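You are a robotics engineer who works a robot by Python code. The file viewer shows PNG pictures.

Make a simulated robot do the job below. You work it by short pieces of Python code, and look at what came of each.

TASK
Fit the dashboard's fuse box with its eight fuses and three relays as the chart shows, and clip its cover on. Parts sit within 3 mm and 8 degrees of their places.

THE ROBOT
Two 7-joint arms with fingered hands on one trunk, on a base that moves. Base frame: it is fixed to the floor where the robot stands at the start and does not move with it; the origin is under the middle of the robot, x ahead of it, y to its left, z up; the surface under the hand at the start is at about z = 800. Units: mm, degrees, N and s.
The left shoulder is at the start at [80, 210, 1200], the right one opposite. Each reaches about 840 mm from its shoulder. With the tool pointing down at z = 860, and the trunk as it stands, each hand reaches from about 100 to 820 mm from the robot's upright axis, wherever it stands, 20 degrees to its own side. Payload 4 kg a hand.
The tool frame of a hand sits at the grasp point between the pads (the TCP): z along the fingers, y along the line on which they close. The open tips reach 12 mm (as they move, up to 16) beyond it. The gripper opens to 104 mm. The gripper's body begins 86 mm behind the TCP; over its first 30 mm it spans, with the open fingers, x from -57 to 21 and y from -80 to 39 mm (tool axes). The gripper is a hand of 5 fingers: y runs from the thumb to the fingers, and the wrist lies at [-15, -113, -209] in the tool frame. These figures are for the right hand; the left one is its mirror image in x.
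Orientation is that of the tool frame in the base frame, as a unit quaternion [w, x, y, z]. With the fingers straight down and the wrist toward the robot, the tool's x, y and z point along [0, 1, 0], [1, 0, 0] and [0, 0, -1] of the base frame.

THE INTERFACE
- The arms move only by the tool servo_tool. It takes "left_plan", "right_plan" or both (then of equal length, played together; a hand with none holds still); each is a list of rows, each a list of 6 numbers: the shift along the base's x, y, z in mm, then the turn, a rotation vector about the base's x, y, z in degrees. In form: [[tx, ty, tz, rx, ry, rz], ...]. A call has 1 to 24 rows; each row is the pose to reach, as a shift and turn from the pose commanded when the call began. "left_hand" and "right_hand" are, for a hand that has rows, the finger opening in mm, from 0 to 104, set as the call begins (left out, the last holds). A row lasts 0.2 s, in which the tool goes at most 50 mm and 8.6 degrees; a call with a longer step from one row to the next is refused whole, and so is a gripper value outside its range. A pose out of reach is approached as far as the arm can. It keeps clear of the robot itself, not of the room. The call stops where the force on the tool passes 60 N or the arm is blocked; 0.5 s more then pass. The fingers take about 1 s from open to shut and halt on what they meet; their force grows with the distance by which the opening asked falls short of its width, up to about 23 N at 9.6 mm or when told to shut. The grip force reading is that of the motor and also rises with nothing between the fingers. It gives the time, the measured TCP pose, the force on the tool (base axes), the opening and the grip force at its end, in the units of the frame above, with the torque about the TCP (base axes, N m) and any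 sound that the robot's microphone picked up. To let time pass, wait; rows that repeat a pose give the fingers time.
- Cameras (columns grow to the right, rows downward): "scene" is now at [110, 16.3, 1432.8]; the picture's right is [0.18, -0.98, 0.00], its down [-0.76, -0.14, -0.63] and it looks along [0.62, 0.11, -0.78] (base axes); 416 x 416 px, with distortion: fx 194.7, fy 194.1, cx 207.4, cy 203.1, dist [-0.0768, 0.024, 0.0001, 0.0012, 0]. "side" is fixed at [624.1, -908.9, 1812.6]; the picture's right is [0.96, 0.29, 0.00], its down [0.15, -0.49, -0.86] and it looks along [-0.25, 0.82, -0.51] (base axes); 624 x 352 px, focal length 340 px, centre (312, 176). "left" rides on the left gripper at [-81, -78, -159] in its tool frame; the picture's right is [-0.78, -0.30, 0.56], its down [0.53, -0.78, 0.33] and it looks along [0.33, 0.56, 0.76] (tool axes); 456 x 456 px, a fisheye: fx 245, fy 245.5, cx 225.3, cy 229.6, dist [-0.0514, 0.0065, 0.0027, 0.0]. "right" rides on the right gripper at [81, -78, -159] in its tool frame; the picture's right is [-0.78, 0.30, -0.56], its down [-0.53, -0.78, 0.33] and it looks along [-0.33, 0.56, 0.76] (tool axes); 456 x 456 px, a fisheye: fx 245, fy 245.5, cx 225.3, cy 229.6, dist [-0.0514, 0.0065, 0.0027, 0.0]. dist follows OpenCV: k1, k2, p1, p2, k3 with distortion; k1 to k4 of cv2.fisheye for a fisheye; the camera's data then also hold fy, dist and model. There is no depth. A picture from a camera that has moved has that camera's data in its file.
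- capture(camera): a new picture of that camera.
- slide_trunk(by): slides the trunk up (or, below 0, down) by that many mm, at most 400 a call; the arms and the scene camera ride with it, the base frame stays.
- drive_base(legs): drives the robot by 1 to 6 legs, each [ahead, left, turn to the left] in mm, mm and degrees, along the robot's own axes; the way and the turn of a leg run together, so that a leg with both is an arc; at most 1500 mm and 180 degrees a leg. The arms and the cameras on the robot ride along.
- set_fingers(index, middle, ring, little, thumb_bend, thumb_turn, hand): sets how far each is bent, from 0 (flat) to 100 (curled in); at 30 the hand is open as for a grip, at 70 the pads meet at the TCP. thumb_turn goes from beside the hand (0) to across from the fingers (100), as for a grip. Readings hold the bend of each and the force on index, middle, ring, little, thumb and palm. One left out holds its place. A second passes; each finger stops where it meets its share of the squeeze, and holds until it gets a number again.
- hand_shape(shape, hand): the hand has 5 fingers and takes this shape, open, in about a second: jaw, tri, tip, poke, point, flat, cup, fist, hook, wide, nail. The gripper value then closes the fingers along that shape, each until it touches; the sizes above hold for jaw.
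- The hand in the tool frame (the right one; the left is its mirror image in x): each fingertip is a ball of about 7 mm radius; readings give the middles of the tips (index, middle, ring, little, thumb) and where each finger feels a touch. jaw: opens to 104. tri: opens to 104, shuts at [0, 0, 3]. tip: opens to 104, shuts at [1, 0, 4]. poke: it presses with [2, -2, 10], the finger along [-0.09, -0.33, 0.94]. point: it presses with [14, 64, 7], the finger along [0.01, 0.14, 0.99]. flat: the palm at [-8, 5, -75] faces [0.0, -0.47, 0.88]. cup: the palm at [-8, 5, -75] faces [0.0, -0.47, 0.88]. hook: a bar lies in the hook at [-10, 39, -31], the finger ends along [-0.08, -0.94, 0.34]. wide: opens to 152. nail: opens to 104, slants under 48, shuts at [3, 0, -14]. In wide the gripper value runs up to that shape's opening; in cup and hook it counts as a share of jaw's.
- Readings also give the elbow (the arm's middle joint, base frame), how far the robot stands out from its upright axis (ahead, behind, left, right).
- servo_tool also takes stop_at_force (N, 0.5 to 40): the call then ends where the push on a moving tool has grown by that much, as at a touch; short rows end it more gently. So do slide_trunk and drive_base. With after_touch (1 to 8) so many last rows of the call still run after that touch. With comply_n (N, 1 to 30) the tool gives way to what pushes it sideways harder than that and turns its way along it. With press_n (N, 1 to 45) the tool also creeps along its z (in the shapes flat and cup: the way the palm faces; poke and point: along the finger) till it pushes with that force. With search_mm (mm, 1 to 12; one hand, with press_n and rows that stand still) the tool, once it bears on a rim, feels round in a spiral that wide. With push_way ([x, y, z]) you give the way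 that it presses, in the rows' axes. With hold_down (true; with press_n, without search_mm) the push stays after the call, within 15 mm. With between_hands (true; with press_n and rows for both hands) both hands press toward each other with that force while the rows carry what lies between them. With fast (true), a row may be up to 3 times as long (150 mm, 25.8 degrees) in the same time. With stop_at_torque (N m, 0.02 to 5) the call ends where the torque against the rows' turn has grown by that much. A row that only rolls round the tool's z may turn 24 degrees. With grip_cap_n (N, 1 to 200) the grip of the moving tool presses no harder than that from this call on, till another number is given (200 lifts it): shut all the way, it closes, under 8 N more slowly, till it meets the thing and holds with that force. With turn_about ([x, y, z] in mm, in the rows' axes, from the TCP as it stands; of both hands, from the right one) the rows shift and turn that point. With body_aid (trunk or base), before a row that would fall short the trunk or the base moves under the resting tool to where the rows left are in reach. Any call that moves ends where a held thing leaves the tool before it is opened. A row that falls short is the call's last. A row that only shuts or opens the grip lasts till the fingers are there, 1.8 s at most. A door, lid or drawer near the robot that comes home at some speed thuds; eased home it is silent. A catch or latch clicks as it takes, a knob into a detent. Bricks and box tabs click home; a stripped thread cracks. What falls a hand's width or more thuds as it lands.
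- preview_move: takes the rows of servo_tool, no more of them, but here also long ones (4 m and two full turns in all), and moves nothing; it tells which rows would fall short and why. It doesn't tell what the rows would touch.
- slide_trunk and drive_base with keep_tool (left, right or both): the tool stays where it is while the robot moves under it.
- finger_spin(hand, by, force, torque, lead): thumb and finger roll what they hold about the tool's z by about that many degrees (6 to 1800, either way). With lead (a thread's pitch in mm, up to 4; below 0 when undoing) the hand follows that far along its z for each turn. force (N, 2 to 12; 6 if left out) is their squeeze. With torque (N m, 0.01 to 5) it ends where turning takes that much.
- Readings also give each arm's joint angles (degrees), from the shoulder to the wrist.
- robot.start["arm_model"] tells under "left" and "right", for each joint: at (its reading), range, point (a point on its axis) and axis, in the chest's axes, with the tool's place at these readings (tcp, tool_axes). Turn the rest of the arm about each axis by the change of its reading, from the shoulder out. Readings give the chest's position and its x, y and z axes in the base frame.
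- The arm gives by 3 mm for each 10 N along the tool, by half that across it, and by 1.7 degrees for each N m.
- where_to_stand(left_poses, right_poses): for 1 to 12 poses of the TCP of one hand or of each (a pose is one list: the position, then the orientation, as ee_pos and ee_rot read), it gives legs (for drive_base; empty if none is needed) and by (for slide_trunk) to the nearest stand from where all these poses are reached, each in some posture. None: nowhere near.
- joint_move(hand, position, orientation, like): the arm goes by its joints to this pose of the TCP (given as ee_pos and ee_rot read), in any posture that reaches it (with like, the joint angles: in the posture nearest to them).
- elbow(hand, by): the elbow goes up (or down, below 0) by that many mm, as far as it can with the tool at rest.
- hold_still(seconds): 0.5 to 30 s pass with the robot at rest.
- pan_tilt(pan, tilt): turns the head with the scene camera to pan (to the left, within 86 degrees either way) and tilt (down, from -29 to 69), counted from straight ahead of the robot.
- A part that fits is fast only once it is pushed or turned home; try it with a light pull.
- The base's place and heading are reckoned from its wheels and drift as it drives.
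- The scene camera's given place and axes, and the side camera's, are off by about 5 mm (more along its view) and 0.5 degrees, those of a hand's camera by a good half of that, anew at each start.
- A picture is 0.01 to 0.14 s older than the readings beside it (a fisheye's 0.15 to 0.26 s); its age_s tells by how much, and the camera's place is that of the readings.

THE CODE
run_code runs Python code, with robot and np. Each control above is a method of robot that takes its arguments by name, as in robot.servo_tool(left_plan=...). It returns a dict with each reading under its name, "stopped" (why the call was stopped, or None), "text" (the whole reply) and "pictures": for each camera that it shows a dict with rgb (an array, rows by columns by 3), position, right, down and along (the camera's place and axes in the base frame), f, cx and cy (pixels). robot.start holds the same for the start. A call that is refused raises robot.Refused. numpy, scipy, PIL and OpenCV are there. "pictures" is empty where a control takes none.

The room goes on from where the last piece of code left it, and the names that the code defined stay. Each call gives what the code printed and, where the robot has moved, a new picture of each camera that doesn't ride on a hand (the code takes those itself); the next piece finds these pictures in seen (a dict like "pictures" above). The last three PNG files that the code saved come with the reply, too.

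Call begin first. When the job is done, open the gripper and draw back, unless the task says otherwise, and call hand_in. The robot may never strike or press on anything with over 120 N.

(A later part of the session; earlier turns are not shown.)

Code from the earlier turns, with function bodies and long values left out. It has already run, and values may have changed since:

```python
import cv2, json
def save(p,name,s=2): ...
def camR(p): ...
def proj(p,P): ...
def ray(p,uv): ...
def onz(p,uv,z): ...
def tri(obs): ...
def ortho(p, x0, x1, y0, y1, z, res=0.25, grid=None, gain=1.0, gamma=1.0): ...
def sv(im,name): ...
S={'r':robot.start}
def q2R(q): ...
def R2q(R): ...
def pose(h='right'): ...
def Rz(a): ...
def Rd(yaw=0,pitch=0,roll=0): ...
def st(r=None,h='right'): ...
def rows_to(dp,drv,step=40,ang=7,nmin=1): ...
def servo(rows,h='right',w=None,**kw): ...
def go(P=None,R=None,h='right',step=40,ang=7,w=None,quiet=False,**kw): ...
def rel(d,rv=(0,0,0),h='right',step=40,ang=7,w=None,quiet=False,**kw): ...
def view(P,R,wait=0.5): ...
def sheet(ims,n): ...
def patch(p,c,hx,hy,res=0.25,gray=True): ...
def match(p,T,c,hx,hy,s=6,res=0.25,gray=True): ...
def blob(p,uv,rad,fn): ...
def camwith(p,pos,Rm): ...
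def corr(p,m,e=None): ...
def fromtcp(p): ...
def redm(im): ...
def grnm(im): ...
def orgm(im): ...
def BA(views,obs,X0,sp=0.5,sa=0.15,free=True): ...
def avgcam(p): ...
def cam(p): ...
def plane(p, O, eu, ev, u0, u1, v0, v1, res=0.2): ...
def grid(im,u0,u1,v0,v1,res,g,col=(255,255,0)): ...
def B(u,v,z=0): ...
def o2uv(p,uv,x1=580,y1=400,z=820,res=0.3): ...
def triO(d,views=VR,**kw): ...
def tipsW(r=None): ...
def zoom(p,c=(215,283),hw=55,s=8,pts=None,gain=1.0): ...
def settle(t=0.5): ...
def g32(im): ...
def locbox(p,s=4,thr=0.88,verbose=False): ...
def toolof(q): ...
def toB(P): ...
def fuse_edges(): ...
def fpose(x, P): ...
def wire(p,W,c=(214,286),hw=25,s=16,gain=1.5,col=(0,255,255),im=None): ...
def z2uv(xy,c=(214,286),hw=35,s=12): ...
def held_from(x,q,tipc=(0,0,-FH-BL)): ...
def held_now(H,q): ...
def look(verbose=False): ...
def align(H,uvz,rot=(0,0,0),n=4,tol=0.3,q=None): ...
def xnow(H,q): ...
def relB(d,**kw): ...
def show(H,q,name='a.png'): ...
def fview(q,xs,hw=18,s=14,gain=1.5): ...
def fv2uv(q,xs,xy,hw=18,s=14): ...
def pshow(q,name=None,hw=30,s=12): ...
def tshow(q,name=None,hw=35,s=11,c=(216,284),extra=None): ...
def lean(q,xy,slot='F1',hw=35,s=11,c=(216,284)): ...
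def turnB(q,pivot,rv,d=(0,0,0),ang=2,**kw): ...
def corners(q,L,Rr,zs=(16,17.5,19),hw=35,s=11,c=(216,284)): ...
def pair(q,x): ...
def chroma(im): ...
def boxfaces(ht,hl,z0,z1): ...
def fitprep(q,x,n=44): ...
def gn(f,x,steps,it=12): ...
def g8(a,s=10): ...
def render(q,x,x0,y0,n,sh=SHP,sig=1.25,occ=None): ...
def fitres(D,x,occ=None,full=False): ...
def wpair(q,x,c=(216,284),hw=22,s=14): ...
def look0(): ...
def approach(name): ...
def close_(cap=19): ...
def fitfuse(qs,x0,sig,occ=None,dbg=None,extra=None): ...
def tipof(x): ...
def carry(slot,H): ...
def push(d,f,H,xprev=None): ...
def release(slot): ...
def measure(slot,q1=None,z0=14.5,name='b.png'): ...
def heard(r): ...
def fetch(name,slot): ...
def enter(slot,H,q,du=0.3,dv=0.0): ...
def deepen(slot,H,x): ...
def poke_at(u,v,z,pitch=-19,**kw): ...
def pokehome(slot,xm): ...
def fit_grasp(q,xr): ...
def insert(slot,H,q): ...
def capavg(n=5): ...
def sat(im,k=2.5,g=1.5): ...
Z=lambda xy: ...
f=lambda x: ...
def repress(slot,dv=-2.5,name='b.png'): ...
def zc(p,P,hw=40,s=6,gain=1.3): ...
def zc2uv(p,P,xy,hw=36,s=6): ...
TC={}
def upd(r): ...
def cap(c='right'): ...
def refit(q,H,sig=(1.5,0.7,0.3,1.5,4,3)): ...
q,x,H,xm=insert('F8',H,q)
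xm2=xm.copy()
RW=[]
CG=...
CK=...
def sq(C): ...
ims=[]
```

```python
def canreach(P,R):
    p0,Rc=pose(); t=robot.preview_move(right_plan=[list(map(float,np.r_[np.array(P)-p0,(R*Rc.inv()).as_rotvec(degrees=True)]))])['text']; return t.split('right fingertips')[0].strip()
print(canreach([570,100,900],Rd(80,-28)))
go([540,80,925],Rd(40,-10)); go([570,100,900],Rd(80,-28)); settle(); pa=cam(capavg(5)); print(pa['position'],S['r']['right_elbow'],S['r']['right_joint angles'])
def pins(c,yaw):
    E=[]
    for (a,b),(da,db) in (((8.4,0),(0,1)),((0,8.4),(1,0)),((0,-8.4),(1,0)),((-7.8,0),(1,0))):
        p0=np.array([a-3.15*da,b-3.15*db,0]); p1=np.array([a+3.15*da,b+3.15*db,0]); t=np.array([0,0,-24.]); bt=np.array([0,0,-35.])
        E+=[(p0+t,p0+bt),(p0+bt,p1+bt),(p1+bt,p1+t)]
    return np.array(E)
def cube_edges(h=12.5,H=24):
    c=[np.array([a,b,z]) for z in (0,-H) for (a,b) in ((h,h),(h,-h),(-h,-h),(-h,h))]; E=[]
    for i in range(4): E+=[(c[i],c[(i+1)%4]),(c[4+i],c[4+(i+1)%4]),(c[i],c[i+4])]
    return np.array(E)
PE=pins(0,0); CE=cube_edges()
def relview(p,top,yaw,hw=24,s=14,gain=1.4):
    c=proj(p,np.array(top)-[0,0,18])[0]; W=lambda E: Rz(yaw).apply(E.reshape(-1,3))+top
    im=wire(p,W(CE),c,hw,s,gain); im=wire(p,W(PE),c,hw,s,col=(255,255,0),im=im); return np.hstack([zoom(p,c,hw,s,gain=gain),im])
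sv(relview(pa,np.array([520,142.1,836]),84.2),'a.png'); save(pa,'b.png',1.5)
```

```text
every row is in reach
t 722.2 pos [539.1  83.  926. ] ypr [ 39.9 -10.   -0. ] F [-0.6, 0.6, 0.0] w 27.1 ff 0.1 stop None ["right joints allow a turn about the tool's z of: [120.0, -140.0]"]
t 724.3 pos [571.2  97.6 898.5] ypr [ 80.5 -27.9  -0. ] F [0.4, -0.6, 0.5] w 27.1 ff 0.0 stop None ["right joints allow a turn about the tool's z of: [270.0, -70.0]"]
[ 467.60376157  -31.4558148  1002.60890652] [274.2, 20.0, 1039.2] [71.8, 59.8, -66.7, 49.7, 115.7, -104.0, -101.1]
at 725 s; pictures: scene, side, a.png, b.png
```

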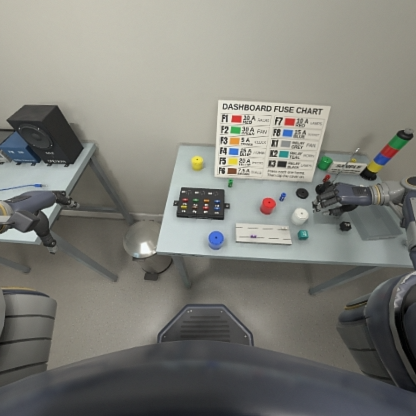

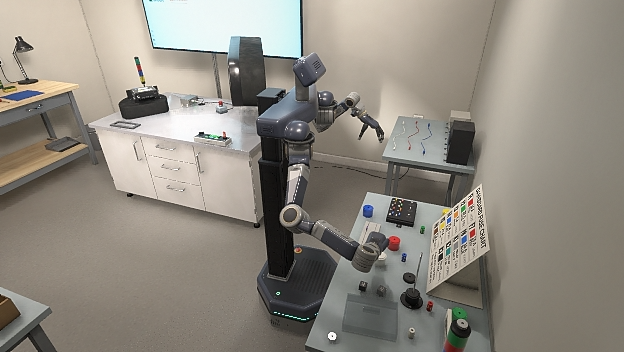

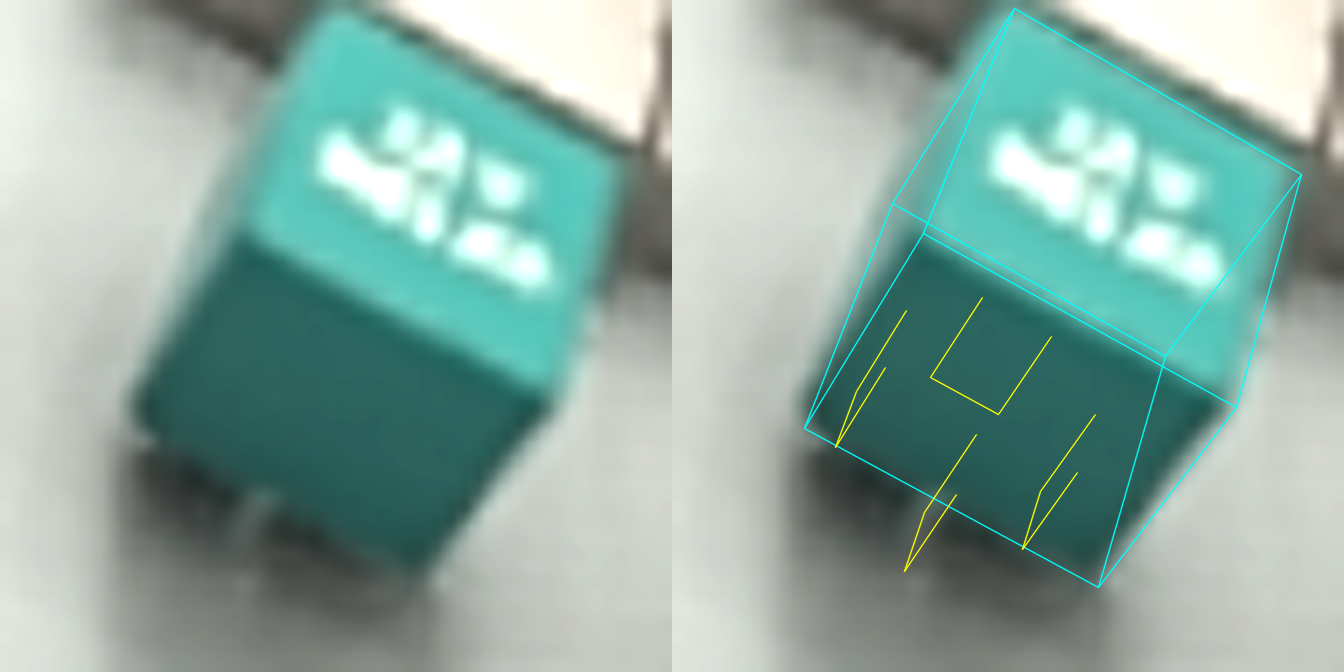

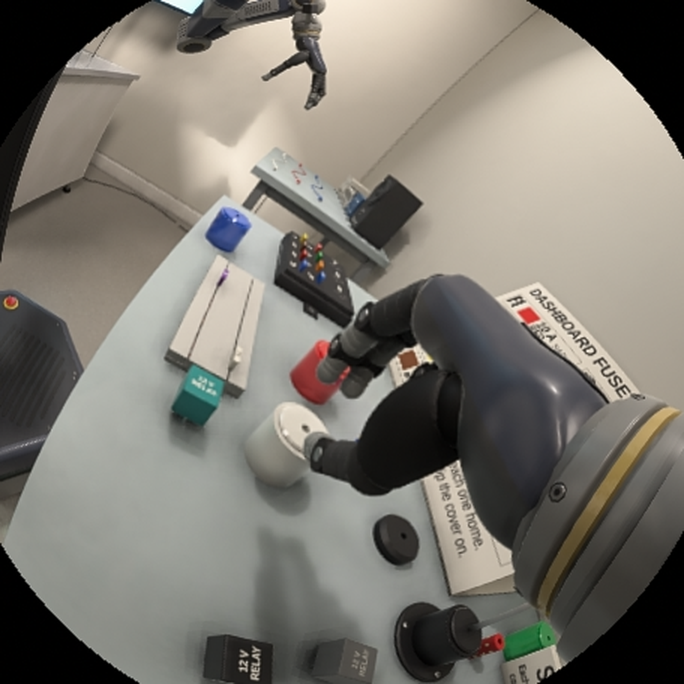

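```python
RP=-3
def hover_relay(top,yaw,w=42):
    R=Rd(yaw,RP); off=Rz(yaw).apply([-0.8,0,0])
    go(np.array(top)+off+[0,0,65],R,w=w,quiet=True); go(np.array(top)+off+[0,0,22],R,step=20); return look0()
def relview(p,top,yaw,hw=30,s=11,gain=1.4,R=None,c=None):
    R=Rz(yaw) if R is None else R
    c=proj(p,np.array(top)-[0,0,14])[0] if c is None else c; W=lambda E: R.apply(E.reshape(-1,3))+top
    im=wire(p,W(CE),c,hw,s,gain); im=wire(p,W(PE),c,hw,s,col=(255,255,0),im=im); return np.hstack([zoom(p,c,hw,s,gain=gain),im])
go([580,20,925],Rd(68,RP))
topG=np.array([621.2,-28.4,835.5])
q=hover_relay(topG,68); sv(relview(q,topG,158),'a.png'); save(q,'b.png',1.5); print(S['r']['right_elbow'],S['r']['right_joint angles'])
```

```text
t 726.2 pos [581.3  21.2 925.3] ypr [68.  -3.3  0.1] F [0.1, -0.1, 0.3] w 27.1 ff 0.0 stop None ["right joints allow a turn about the tool's z of: [240.0, -90.0]"]
t 728.2 pos [619.4 -28.7 857.4] ypr [68.1 -2.7  0.2] F [0.0, 0.9, 0.2] w 42.8 ff 0.1 stop None ["right joints allow a turn about the tool's z of: [240.0, -10.0]"]
[333.3, 13.7, 1095.6] [61.1, 71.9, -70.1, 25.8, 102.9, -92.8, -106.4]
at 729 s; pictures: scene, side, a.png, b.png
```

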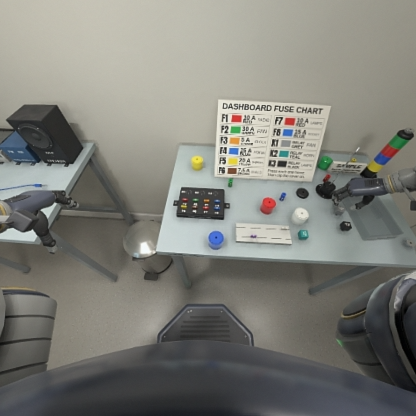

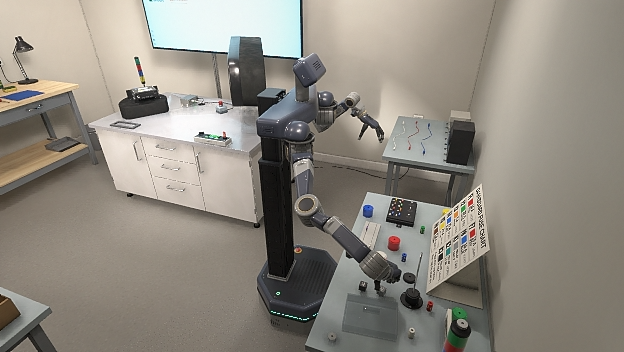

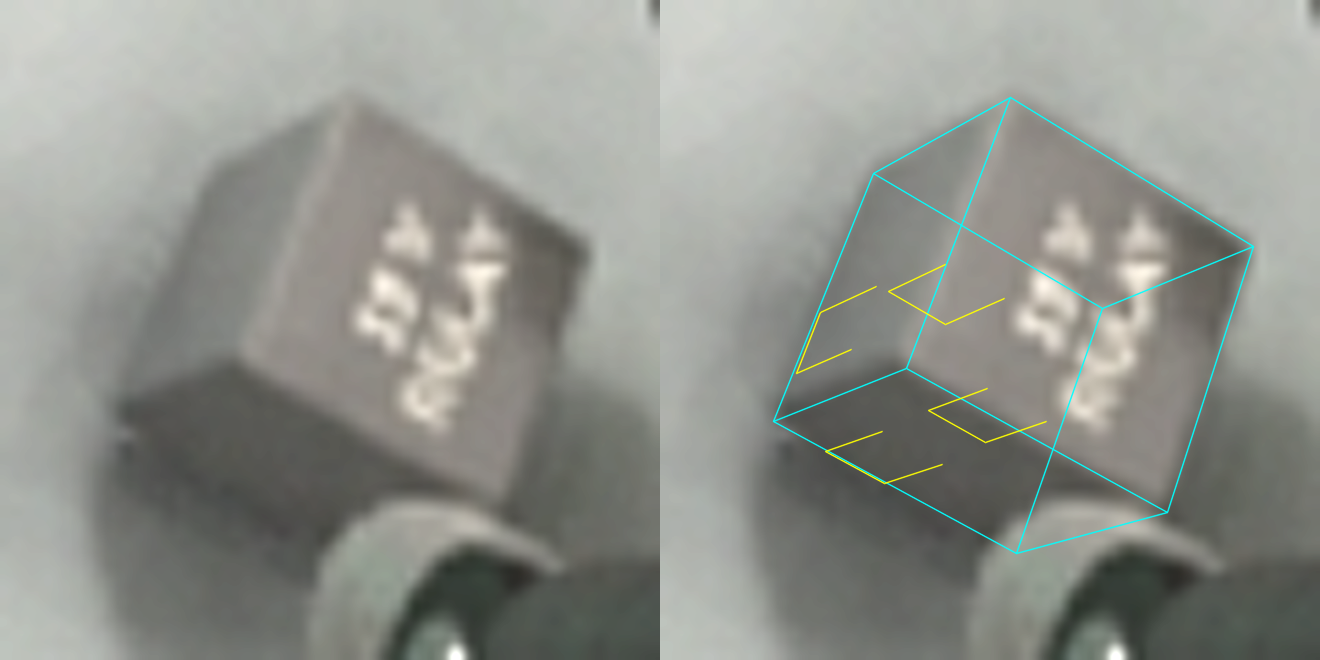

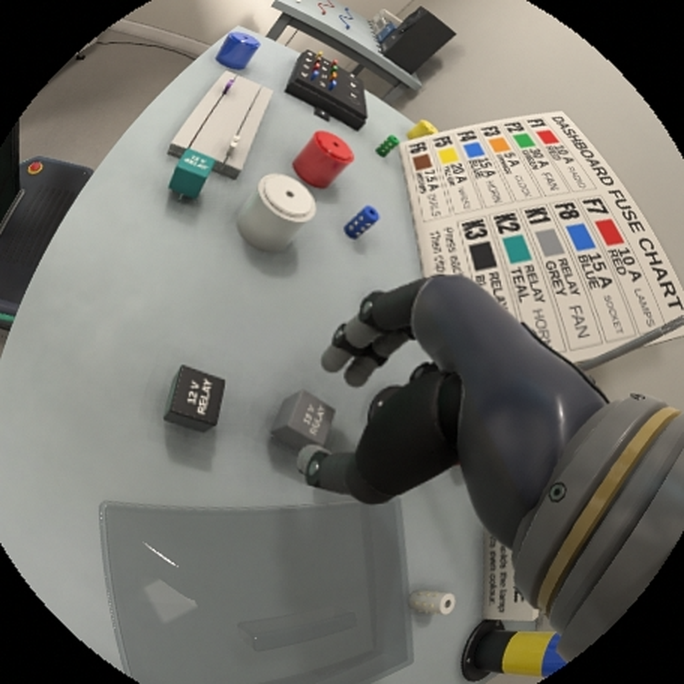

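```python
def enh(im,lo=70,hi=190): return np.clip((im.astype(float)-lo)*255/(hi-lo),0,255).astype(np.uint8)
sv(enh(cv2.resize(RW[1]['rgb'][205:405,130:280],None,fx=5,fy=5,interpolation=cv2.INTER_CUBIC)),'a.png')
sv(enh(cv2.resize(q['rgb'][315:456,50:300],None,fx=5,fy=5,interpolation=cv2.INTER_CUBIC),50,170),'b.png')
sv(enh(cv2.resize(RW[3]['rgb'][205:405,130:290],None,fx=5,fy=5,interpolation=cv2.INTER_CUBIC)),'c.png'); qG=q
```

```text
at 729 s; pictures: a.png, b.png, c.png
```

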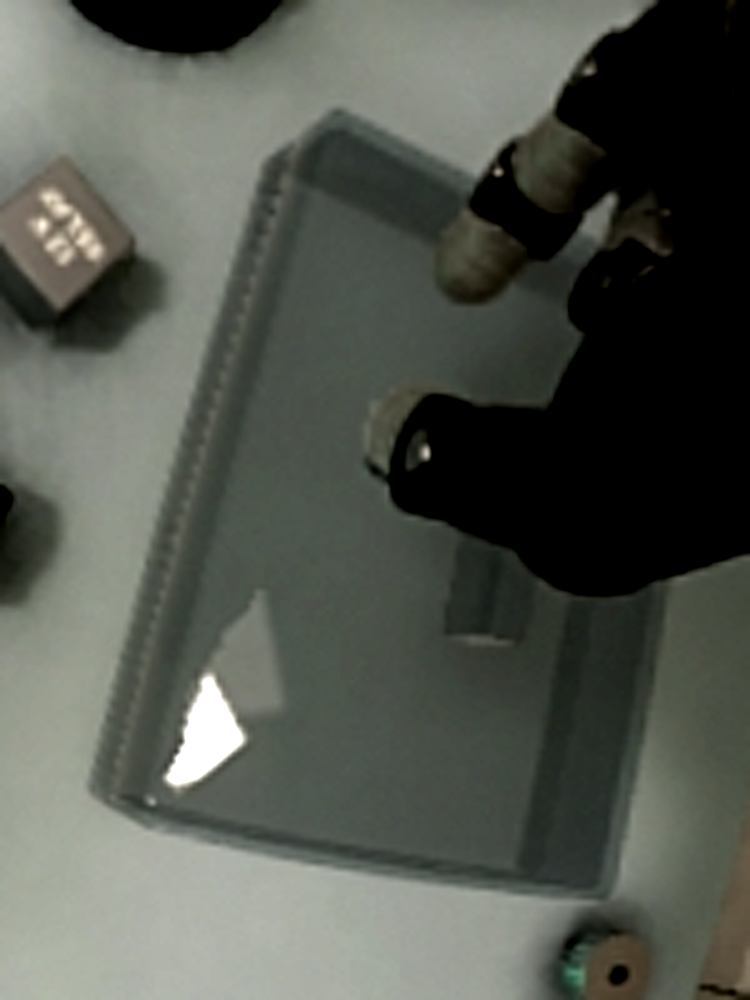

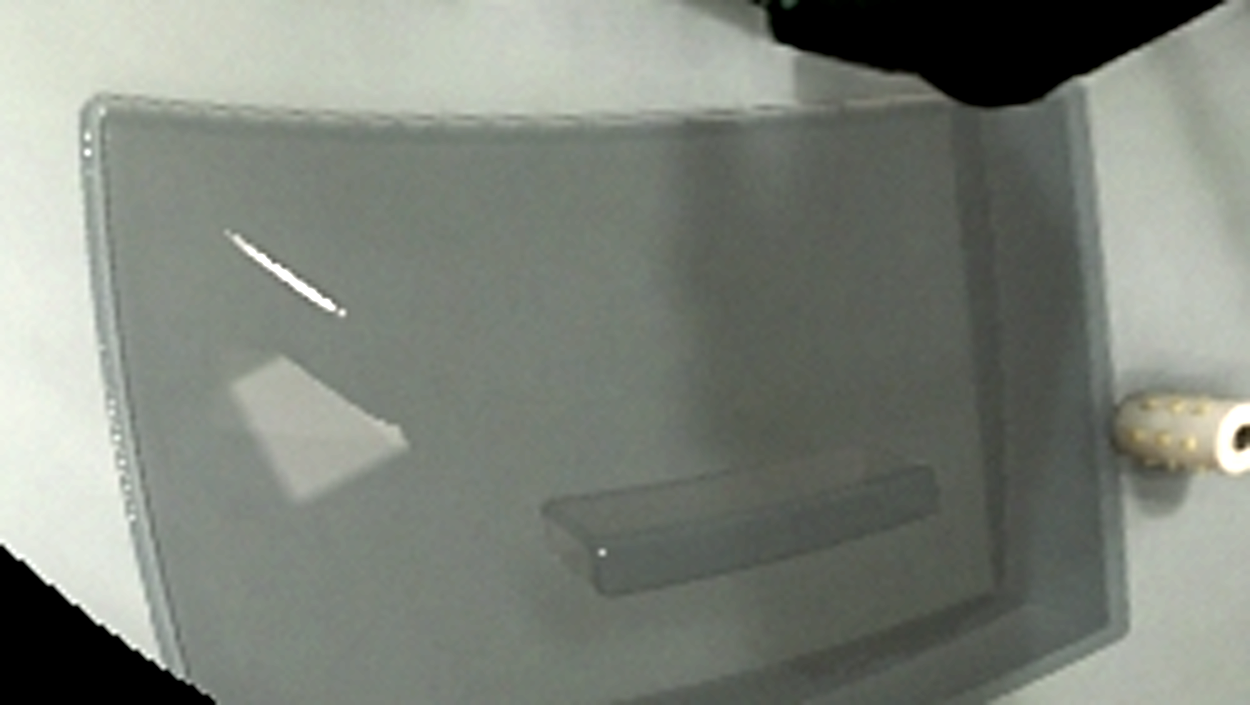

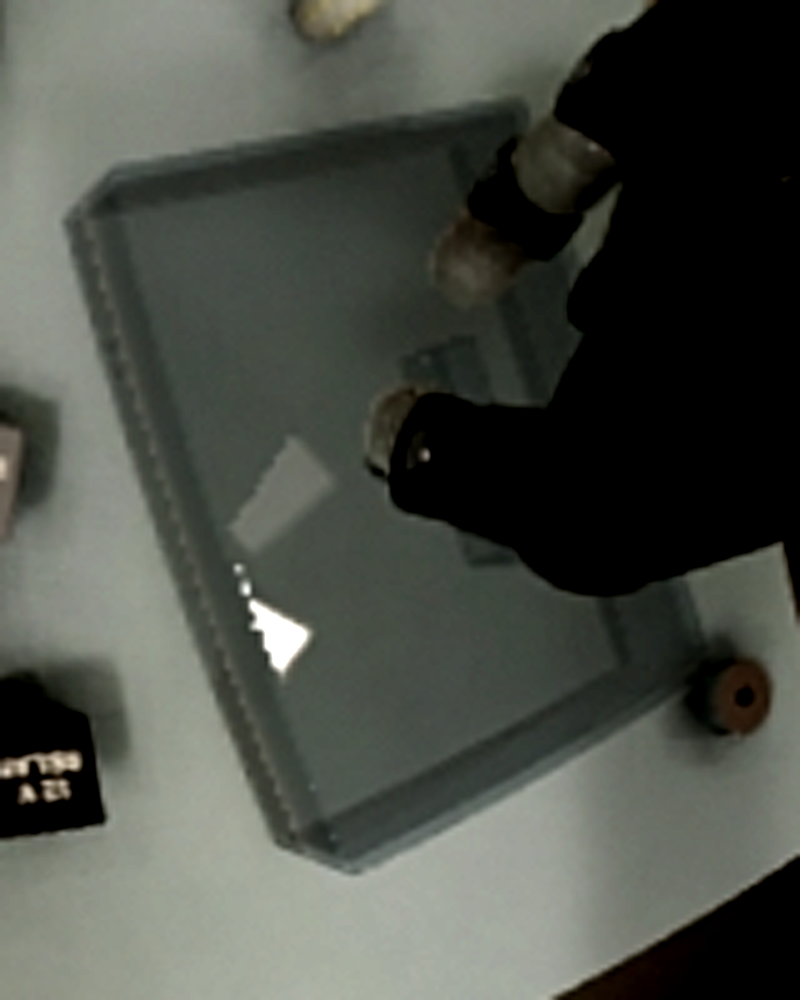

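```python
A=lambda xy:(RW[1],(np.array(xy)+0.5)/5-0.5+[130,205]); Cc=lambda xy:(RW[3],(np.array(xy)+0.5)/5-0.5+[130,205]); G=lambda xy:(qG,(np.array(xy)+0.5)/5-0.5+[50,315])
CV={}
for k,o in {'tFL':[A((338,106)),Cc((112,165)),G((1087,85))],'tNL':[A((148,829)),Cc((355,875)),G((85,95))],'tFR':[Cc((527,98)),G((1130,632))],'tNR':[A((612,898)),Cc((705,665))],
            'bFL':[A((262,160)),Cc((65,217))],'bNL':[A((88,790)),Cc((278,846))],'hNL':[A((487,640)),G((595,540))],'hNR':[A((523,643)),G((606,596))],'hFL':[Cc((440,345)),G((930,465))],'hFR':[Cc((475,337)),G((938,512))],'hbNL':[A((445,633)),G((542,507))]}.items():
    CV[k],e=tri(o); print(k,CV[k].round(1),np.abs(e).max())
```

```text
tFL [683.1 -77.7 840.2] 0.46
tNL [507.1 -86.4 844.2] 1.43
tFR [ 688.5 -203.6  841.6] 0.44
tNR [ 514.4 -217.3  835.6] 1.13
bFL [681.1 -76.1 801.6] 0.68
bNL [508.  -86.1 802.7] 0.18
hNL [ 568.5 -140.3  865.8] 0.45
hNR [ 570.6 -151.   863.4] 0.19
hFL [ 625.2 -139.6  860.9] 0.02
hFR [ 624.9 -148.   863.2] 0.27
hbNL [ 570.9 -144.3  840.9] 0.53
at 729 s; pictures: none, as the robot has not moved
```

```python
def grab_relay(top,yaw,cap=12,w=37,dz=-5.3):
    R=Rd(yaw,RP); tgt=np.array(top)+Rz(yaw).apply([-0.8,0,0])+[0,0,dz]
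    q=look0(); T,Rt=toolof(q); d=tgt-T
    rel([d[0],d[1],0],w=w,quiet=True); settle()
    rel([0,0,d[2]],step=4,stop_at_force=3,quiet=True)
    for i in range(3):
        q=look0(); T,Rt=toolof(q); d=tgt-T; print('err',d.round(1),S['r']['right_mean force'])
        if np.abs(d).max()<1.0 or i==2: break
        rel(d*0.9,step=2,stop_at_force=3,quiet=True)
    return q
q=grab_relay(topG,68); a=relview(q,topG,158)
r=servo([[0]*6]*4,w=0,grip_cap_n=12); q=look0(); st(); print(S['r']['right_finger forces'],S['r']['right_fingertips'])
sv(np.vstack([a,relview(q,topG,158)]),'a.png')
```

```text
err [-0.1 -1.8  0.4] [0.39, 0.23, 0.02]
err [-1.1  1.2 -0.5] [-0.07, -0.12, 0.03]
err [ 0.2 -0.3 -0.7] [-0.05, 0.24, -0.07]
t 737.3 pos [620.8 -28.8 830.8] ypr [68.1 -2.7  0.1] F [0.4, 0.1, 0.3] w 20.9 ff 12.2 stop None 
[4.5, 6.8, 0.0, 0.0, 11.4, 0.0] [[9.1, 16.9, 4.4], [-8.5, 15.6, 3.4], [-23.2, -5.8, -64.0], [-37.4, -6.0, -69.5], [-0.4, -20.0, 2.2]]
at 737 s; pictures: scene, side, a.png
```

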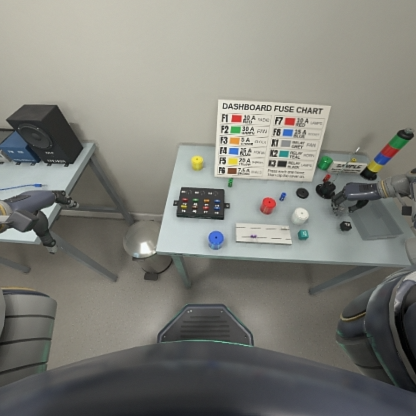

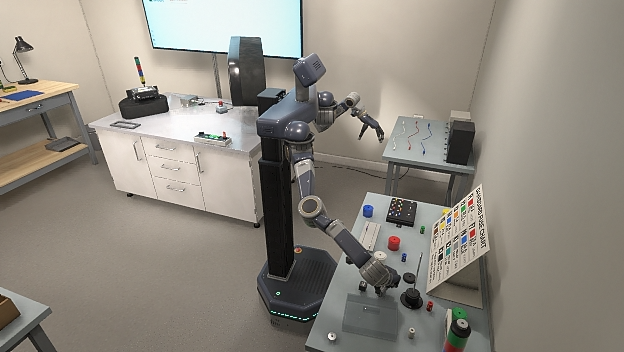

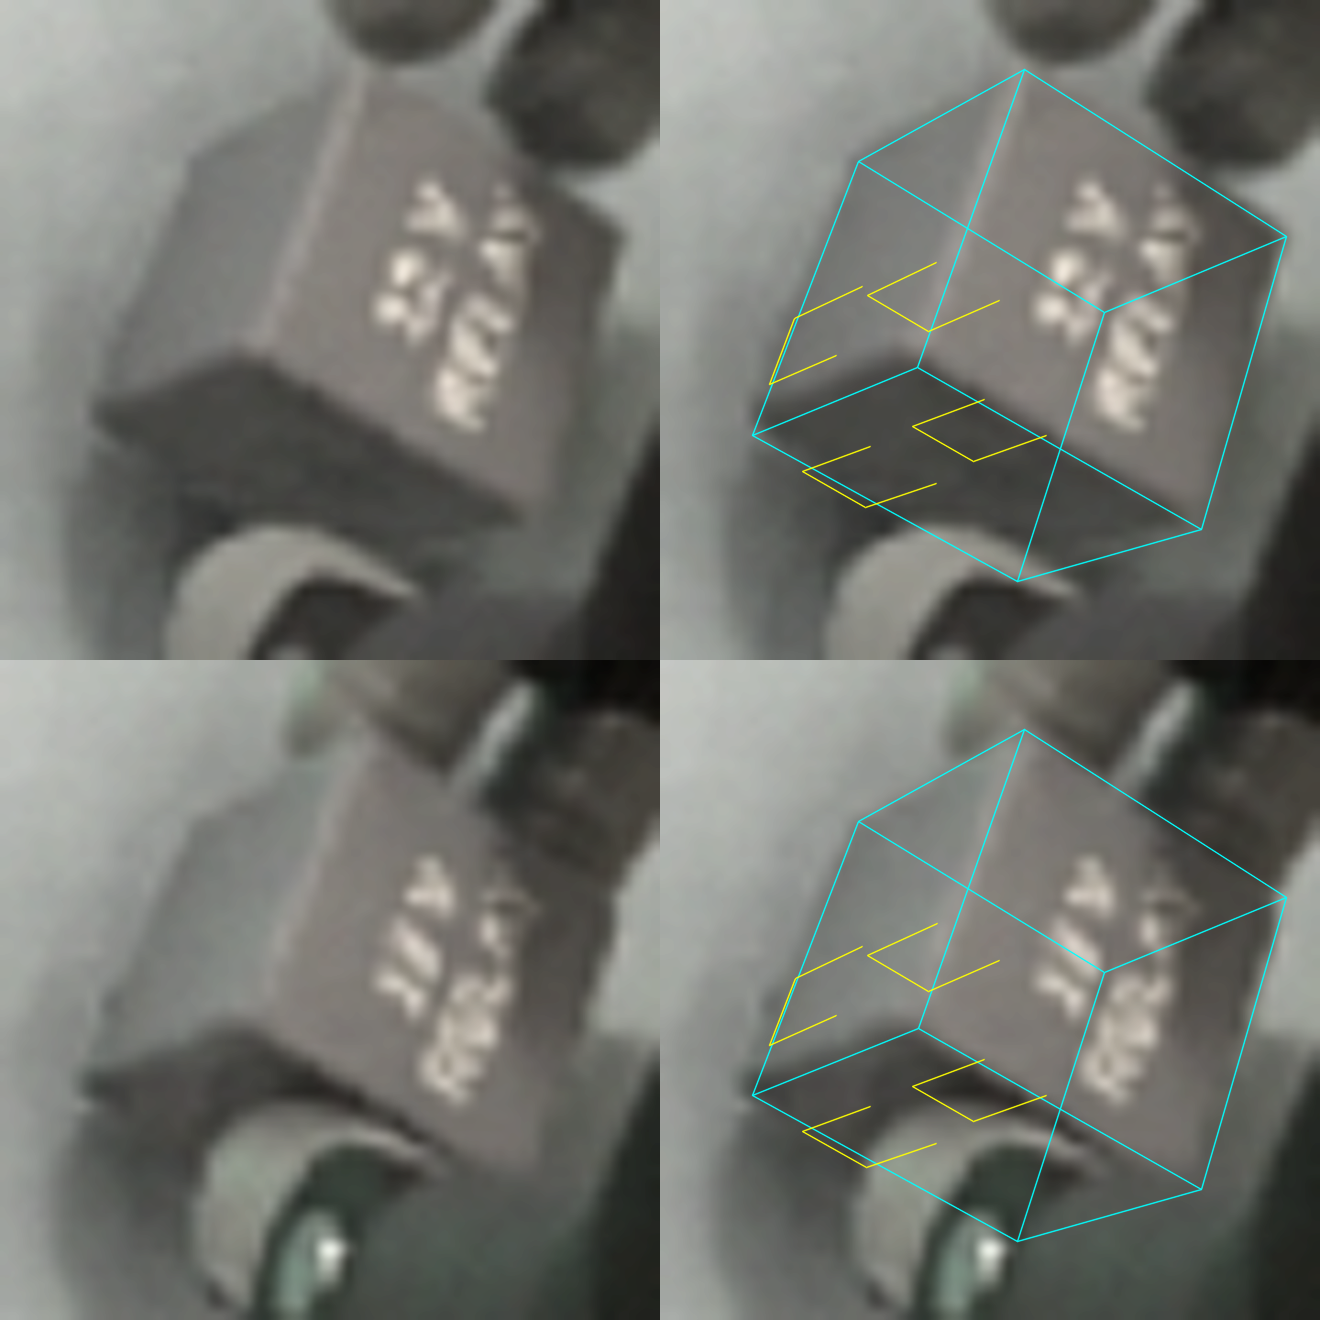

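```python
def turn_and_set(xy,dyaw,zg):
    rel([0,0,12],step=4,quiet=True); rel([0,0,38],step=15,quiet=True)
    P,R=pose(); go([xy[0],xy[1],P[2]],R,step=25,quiet=True); go([xy[0],xy[1],P[2]],Rz(dyaw)*R,quiet=True)
    go([xy[0],xy[1],zg+5],Rz(dyaw)*R,step=15); print(S['r']['right_finger forces'])
    rel([0,0,-8],step=0.6,stop_at_force=2); q0=look0(); print(S['r']['right_mean force'])
    return q0
q0=turn_and_set((545,50),-90,830.8); T,Rt=toolof(q0); top=T+Rz(-22).apply([0.5,0,0]); top[2]=835.5
sv(relview(q0,top,68),'a.png')
```

```text
t 745.2 pos [544.1  49.  837.8] ypr [-21.9  -2.6   0.2] F [0.1, -0.3, -0.1] w 21.7 ff 12.2 stop None ["right joints allow a turn about the tool's z of: [90.0, -190.0]"]
[4.5, 7.1, 0.0, 0.0, 11.7, 0.0]
t 748.1 pos [545.3  49.8 830.9] ypr [-21.9  -2.6   0.2] F [-0.8, -0.4, 1.0] w 20.5 ff 11.5 stop stopped in row 12 (right hand): the force on the tool changed by as much as was asked; the commanded pose now lies on the row's line, as far along as the tool got ["right joints allow a turn about the tool's z of: [90.0, -190.0]", "stopped in row 12 (right hand): the force on the tool changed by as much as was asked; the commanded pose now lies on the row's line, as far along as the tool got"]
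[0.09, -0.13, 1.49]
at 749 s; pictures: scene, side, a.png
```

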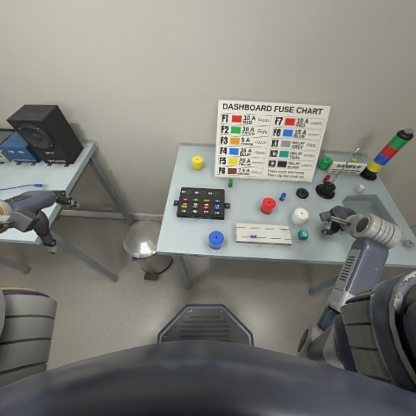

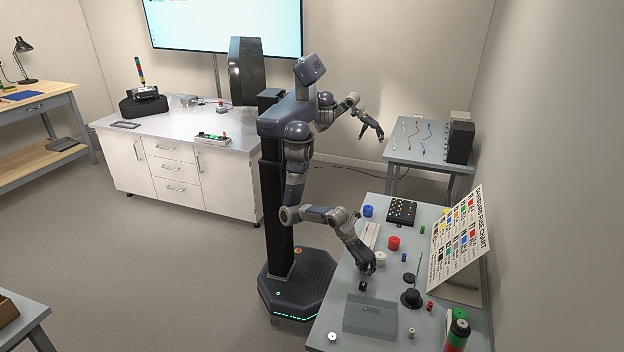

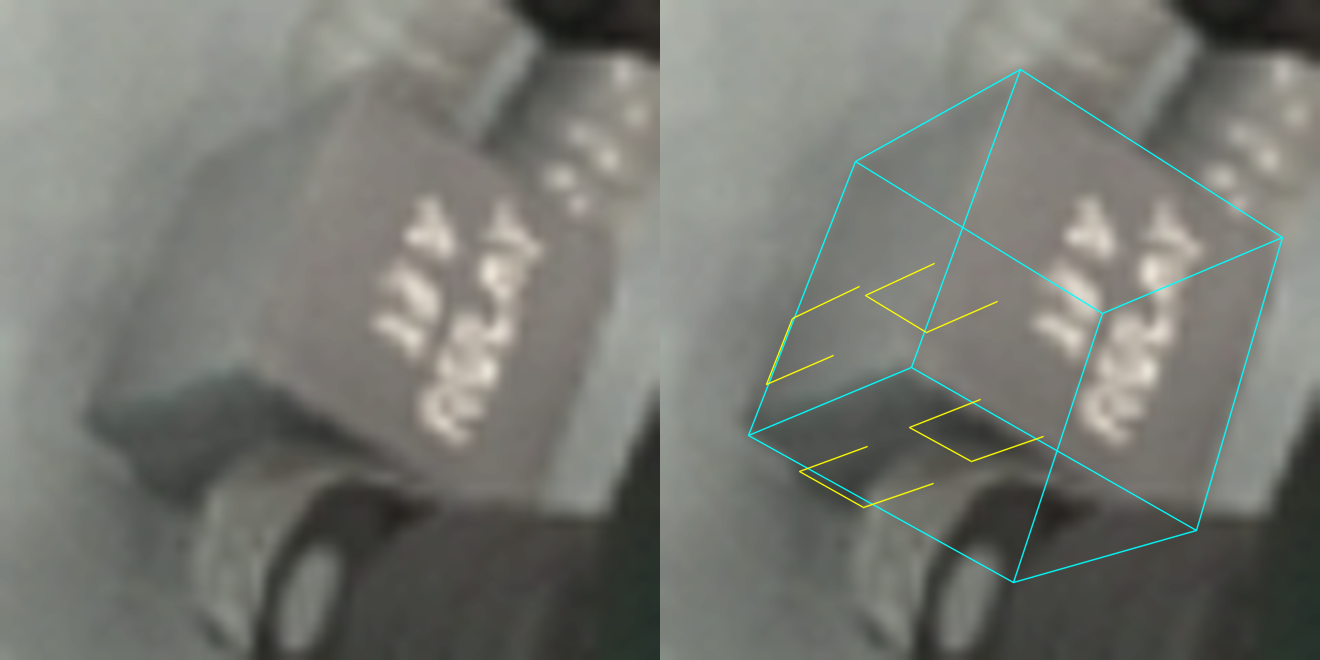

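```python
r=servo([[0]*6]*4,w=40)
st()
rel([0,0,30],step=5)
st()
p=look0()
relview(p,(545.5,49.5,835.5),68)
```

```text
t 751.3 pos [545.3  49.3 831.2] ypr [-21.9  -2.6   0.2] F [-0.4, 0.0, 1.0] w 39.6 ff 0.1 stop None ["right joints allow a turn about the tool's z of: [90.0, -190.0]"]
t 752.9 pos [544.7  48.  859.6] ypr [-21.9  -2.6   0.2] F [0.7, 0.0, -0.4] w 39.6 ff 0.1 stop None ["right joints allow a turn about the tool's z of: [80.0, -200.0]"]
t 752.9 pos [544.7  48.  859.6] ypr [-21.9  -2.6   0.2] F [0.7, 0.0, -0.4] w 39.6 ff 0.1 stop None ["right joints allow a turn about the tool's z of: [80.0, -200.0]"]
at 753 s; pictures: scene, side
```

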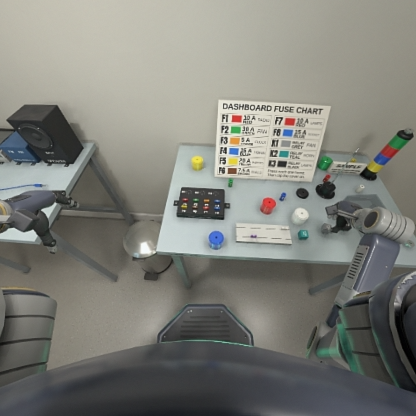

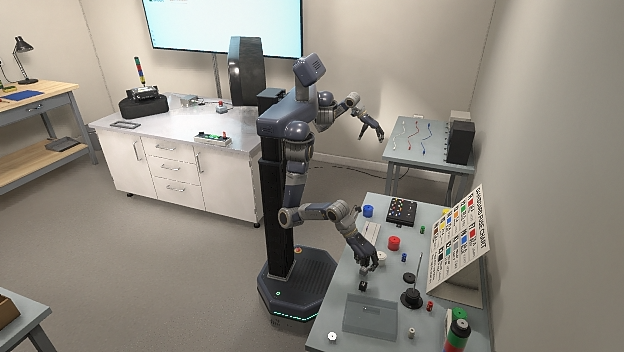

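```python
im=relview(p,(545.5,49.5,835.5),68)
print(type(im))
sv(im,'a.png')
sv(zoom(p,(228,228),228,2),'b.png')
print(S['r'].keys())
print(S['r']['text'])
```

```text
<class 'numpy.ndarray'>
dict_keys(['stopped', 'text', 't', 'left_ee_pos', 'left_ee_rot', 'left_force', 'left_mean force', 'left_moment', 'left_gripper_width', 'left_finger_force', 'left_shape', 'left_bend', 'left_finger forces', 'left_fingertips', 'left_joint angles', 'left_elbow', 'right_ee_pos', 'right_ee_rot', 'right_force', 'right_mean force', 'right_moment', 'right_gripper_width', 'right_finger_force', 'right_shape', 'right_bend', 'right_finger forces', 'right_fingertips', 'right_joint angles', 'right_elbow', 'trunk travel left (down, up)', 'robot x, y, heading', 'stands out', 'chest position', 'chest axes', 'head pan, tilt', 'pictures'])
t: 753.4
left_ee_pos: [442.6, 811.7, 1031.1]
left_ee_rot: [0.0, 0.705, 0.709, -0.001]
left_force: [-0.2, 0.4, -0.1]
left_mean force: [-0.21, 0.02, 0.12]
left_moment: [0.0, -0.03, 0.01]
left_gripper_width: 103.6
left_finger_force: 0.0
left_shape: jaw
left_bend: [30.0, 30.0, 30.0, 30.0, 30.0, 97.0]
left_finger forces: [0.0, 0.0, 0.0, 0.0, 0.1, 0.0]
left_fingertips: [[-6.0, 58.3, 2.7], [11.0, 58.7, 4.3], [27.9, 59.6, -0.2], [43.2, 57.0, -18.9], [0.8, -58.9, 1.8]]
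left_joint angles: [-76.1, -61.6, 121.3, 136.8, 75.8, -96.7, 18.7]
left_elbow: [129.0, 938.3, 1043.9]
right_ee_pos: [544.8, 48.0, 859.6]
right_ee_rot: [0.018, 0.828, 0.56, 0.014]
right_force: [-0.5, 0.5, 0.8]
right_mean force: [-0.42, -0.04, -0.32]
right_moment: [-0.01, -0.03, -0.02]
right_gripper_width: 39.6
right_finger_force: 0.1
right_shape: tri
right_bend: [55.0, 54.0, 95.0, 96.0, 54.0, 100.0]
right_finger forces: [0.0, 0.0, 0.1, 0.0, 0.0, 0.0]
right_fingertips: [[9.4, 26.5, 4.2], [-7.9, 27.2, 3.9], [-24.8, -6.4, -54.5], [-36.0, -7.7, -61.8], [-0.6, -28.8, 3.1]]
right_joint angles: [90.1, 16.7, -55.1, 109.5, 19.9, -79.0, -5.8]
right_elbow: [198.1, 194.9, 905.5]
trunk travel left (down, up): [-571.0, 269.0]
robot x, y, heading: [130.2, 482.4, 0.5]
stands out: [467.0, 270.0, 526.0, 500.0]
chest position: [133.3, 481.9, 1194.7]
chest axes: [[1.0, 0.005, -0.0011], [-0.005, 1.0, -0.0002], [0.0011, 0.0002, 1.0]]
head pan, tilt: [-0.1, 55.0]
at 753 s; pictures: a.png, b.png
```

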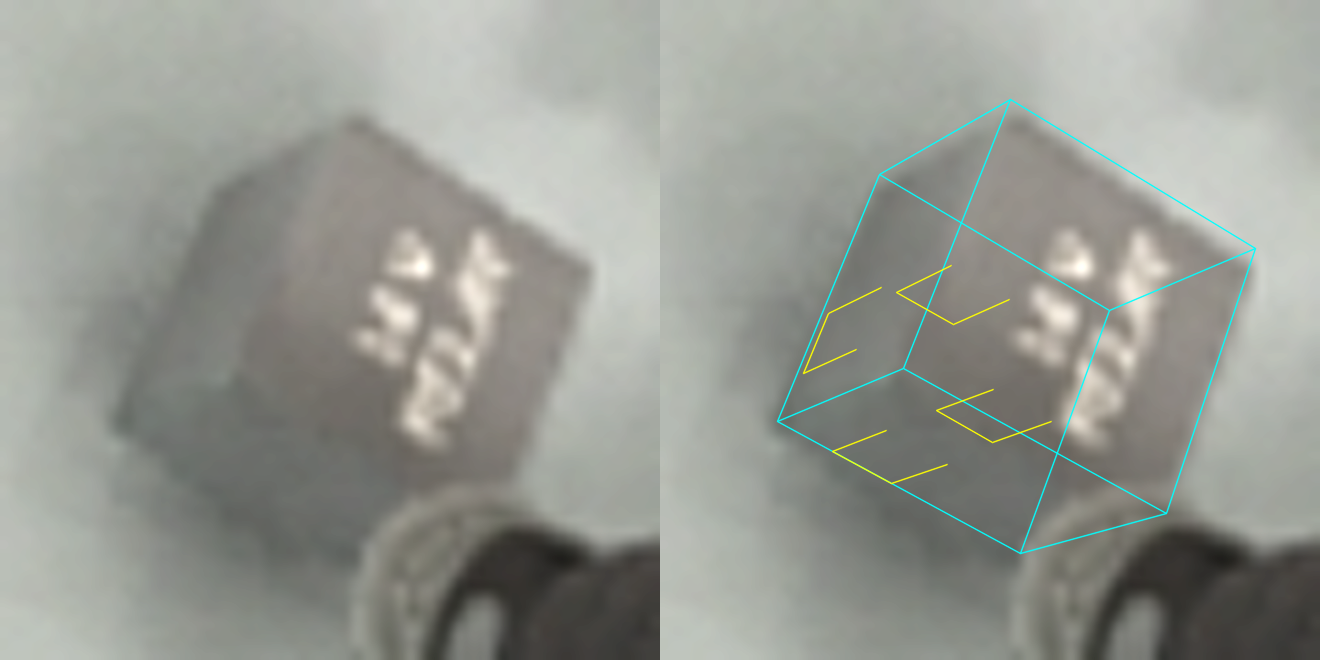

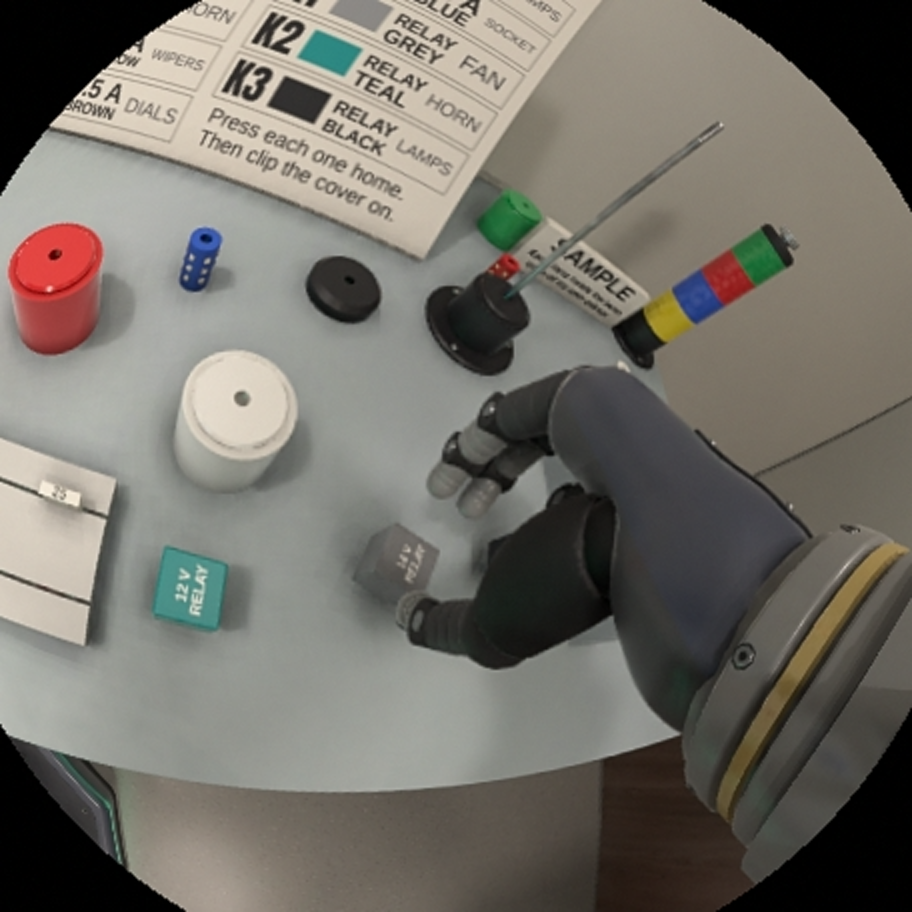

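```python
rel([0,0,25],step=12)
print(canreach([545,49.5,880],Rd(68,-3)))
res=hover_relay((544.7,49.5,835.5),68)
st()
p=look0()
sv(relview(p,(544.7,49.5,835.5),68),'a.png')
sv(zoom(p,(228,228),228,2),'b.png')
print(S['r']['right_elbow'],S['r']['right_joint angles'])
```

```text
t 754.4 pos [543.5  47.9 885.6] ypr [-21.9  -2.6   0.2] F [0.3, -0.2, 0.7] w 39.6 ff 0.0 stop None ["right joints allow a turn about the tool's z of: [70.0, -200.0]"]
every row is in reach
t 758.8 pos [544.   47.6 857.2] ypr [67.9 -2.7 -0.5] F [0.6, 0.7, 0.0] w 40.6 ff 0.1 stop None ["right joints allow a turn about the tool's z of: [170.0, -100.0]"]
t 759.3 pos [544.   47.7 857.4] ypr [67.9 -2.7 -0.5] F [0.3, -0.1, 0.3] w 40.6 ff 0.0 stop None 
[247.0, 52.1, 987.6] [77.3, 48.9, -52.4, 69.0, 78.1, -101.9, -87.7]
at 760 s; pictures: scene, side, a.png, b.png
```

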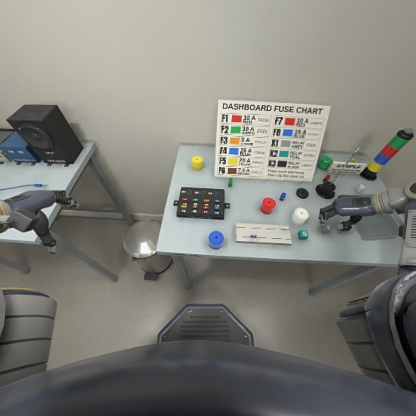

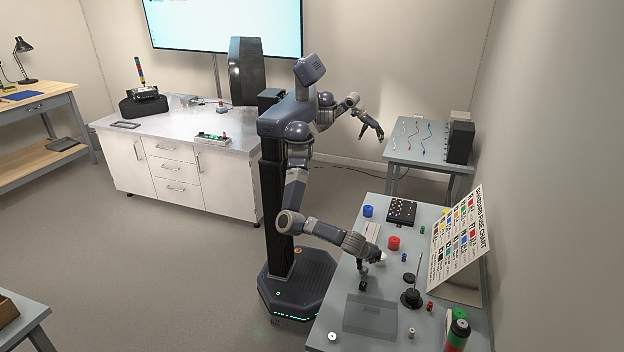

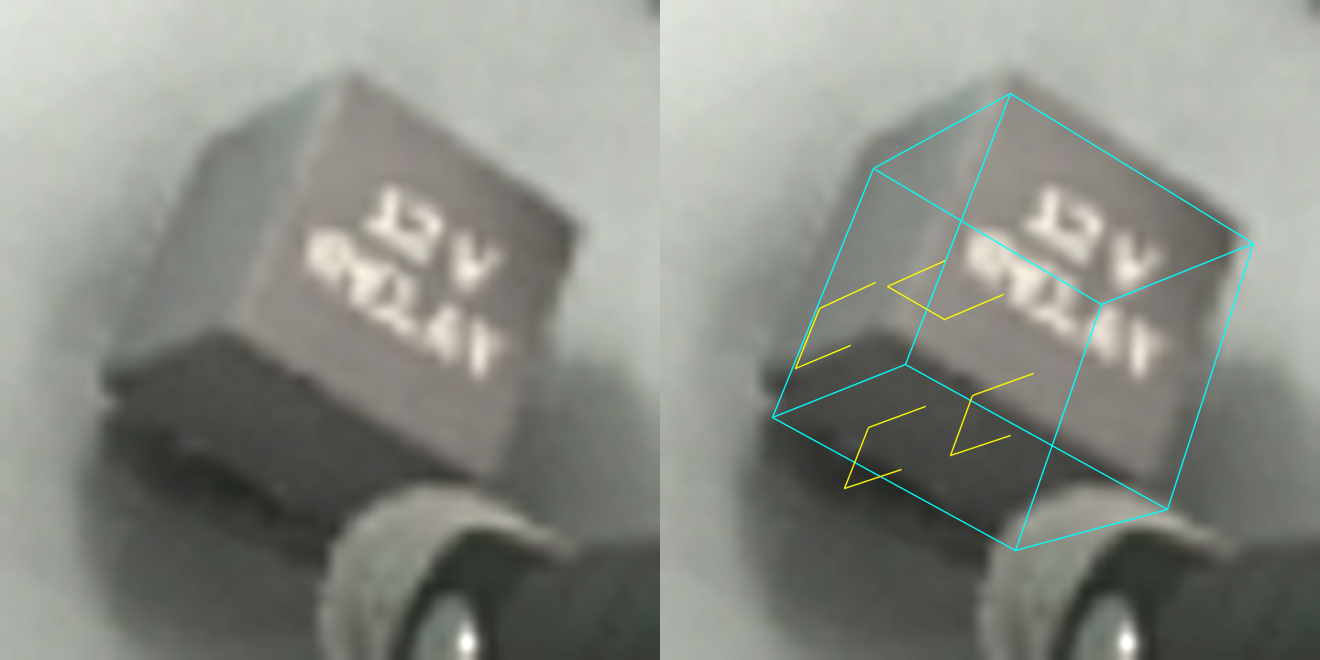

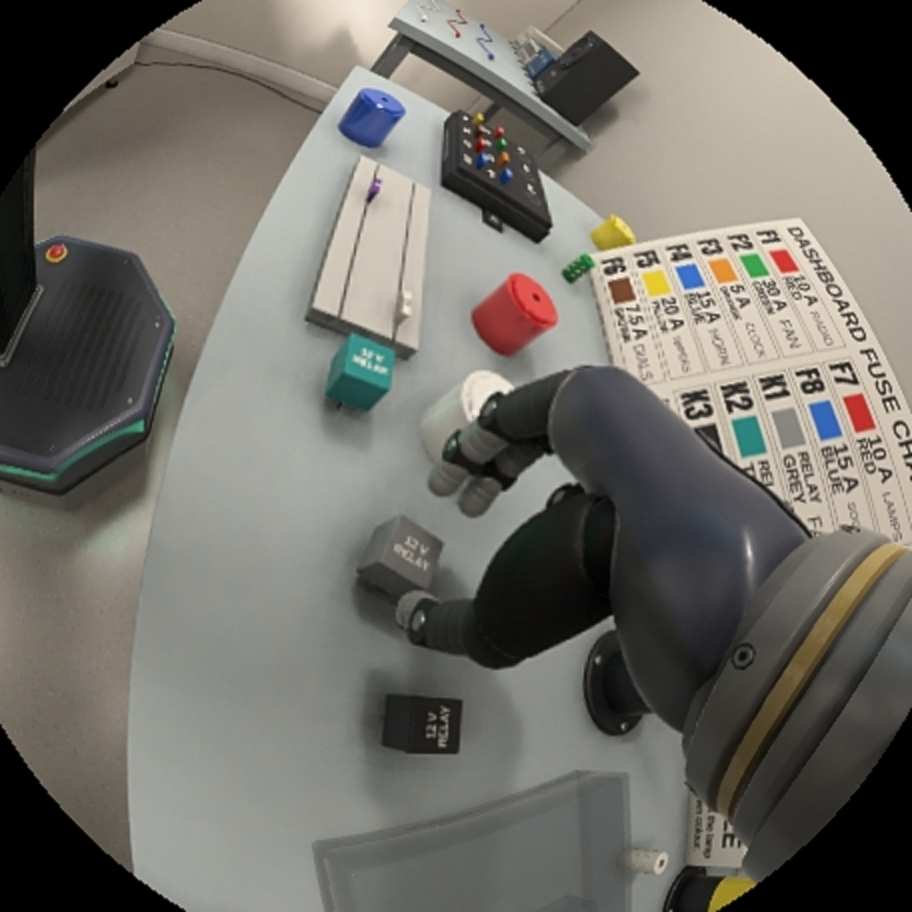

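```python
def rv_c(p,top): 
    return proj(p,np.array([top],float)+[0,0,-12])[0] if False else None
# find the centre used by relview by testing
print(CE[:3], len(CE), PE[:2])
top=np.array((544.7,49.5,835.5))
for dz in (0,-8,-10,-12,-15):
    print(dz,proj(p,np.array([top+[0,0,dz]])))
import scipy.spatial.transform as sst
Rot=sst.Rotation
W=np.array([[12.5,12.5,0],[12.5,-12.5,0],[-12.5,-12.5,0],[-12.5,12.5,0]])
print(proj(p,top+Rz(68).apply(W)))
```

```text
[[[ 12.5  12.5   0. ]
  [ 12.5 -12.5   0. ]]

 [[ 12.5  12.5 -24. ]
  [ 12.5 -12.5 -24. ]]

 [[ 12.5  12.5   0. ]
  [ 12.5  12.5 -24. ]]] 12 [[[  8.4   -3.15 -24.  ]
  [  8.4   -3.15 -35.  ]]

 [[  8.4   -3.15 -35.  ]
  [  8.4    3.15 -35.  ]]]
0 [[207.38607474 277.97377472]]
-8 [[202.74300227 279.83722178]]
-10 [[201.62587067 280.28359865]]
-12 [[200.52553636 280.72251576]]
-15 [[198.90583568 281.3672542 ]]
[[200.3223679  259.03644258]
 [222.48197612 272.63094321]
 [214.61280697 296.84175233]
 [190.81906875 283.67857352]]
at 760 s; pictures: none, as the robot has not moved
```

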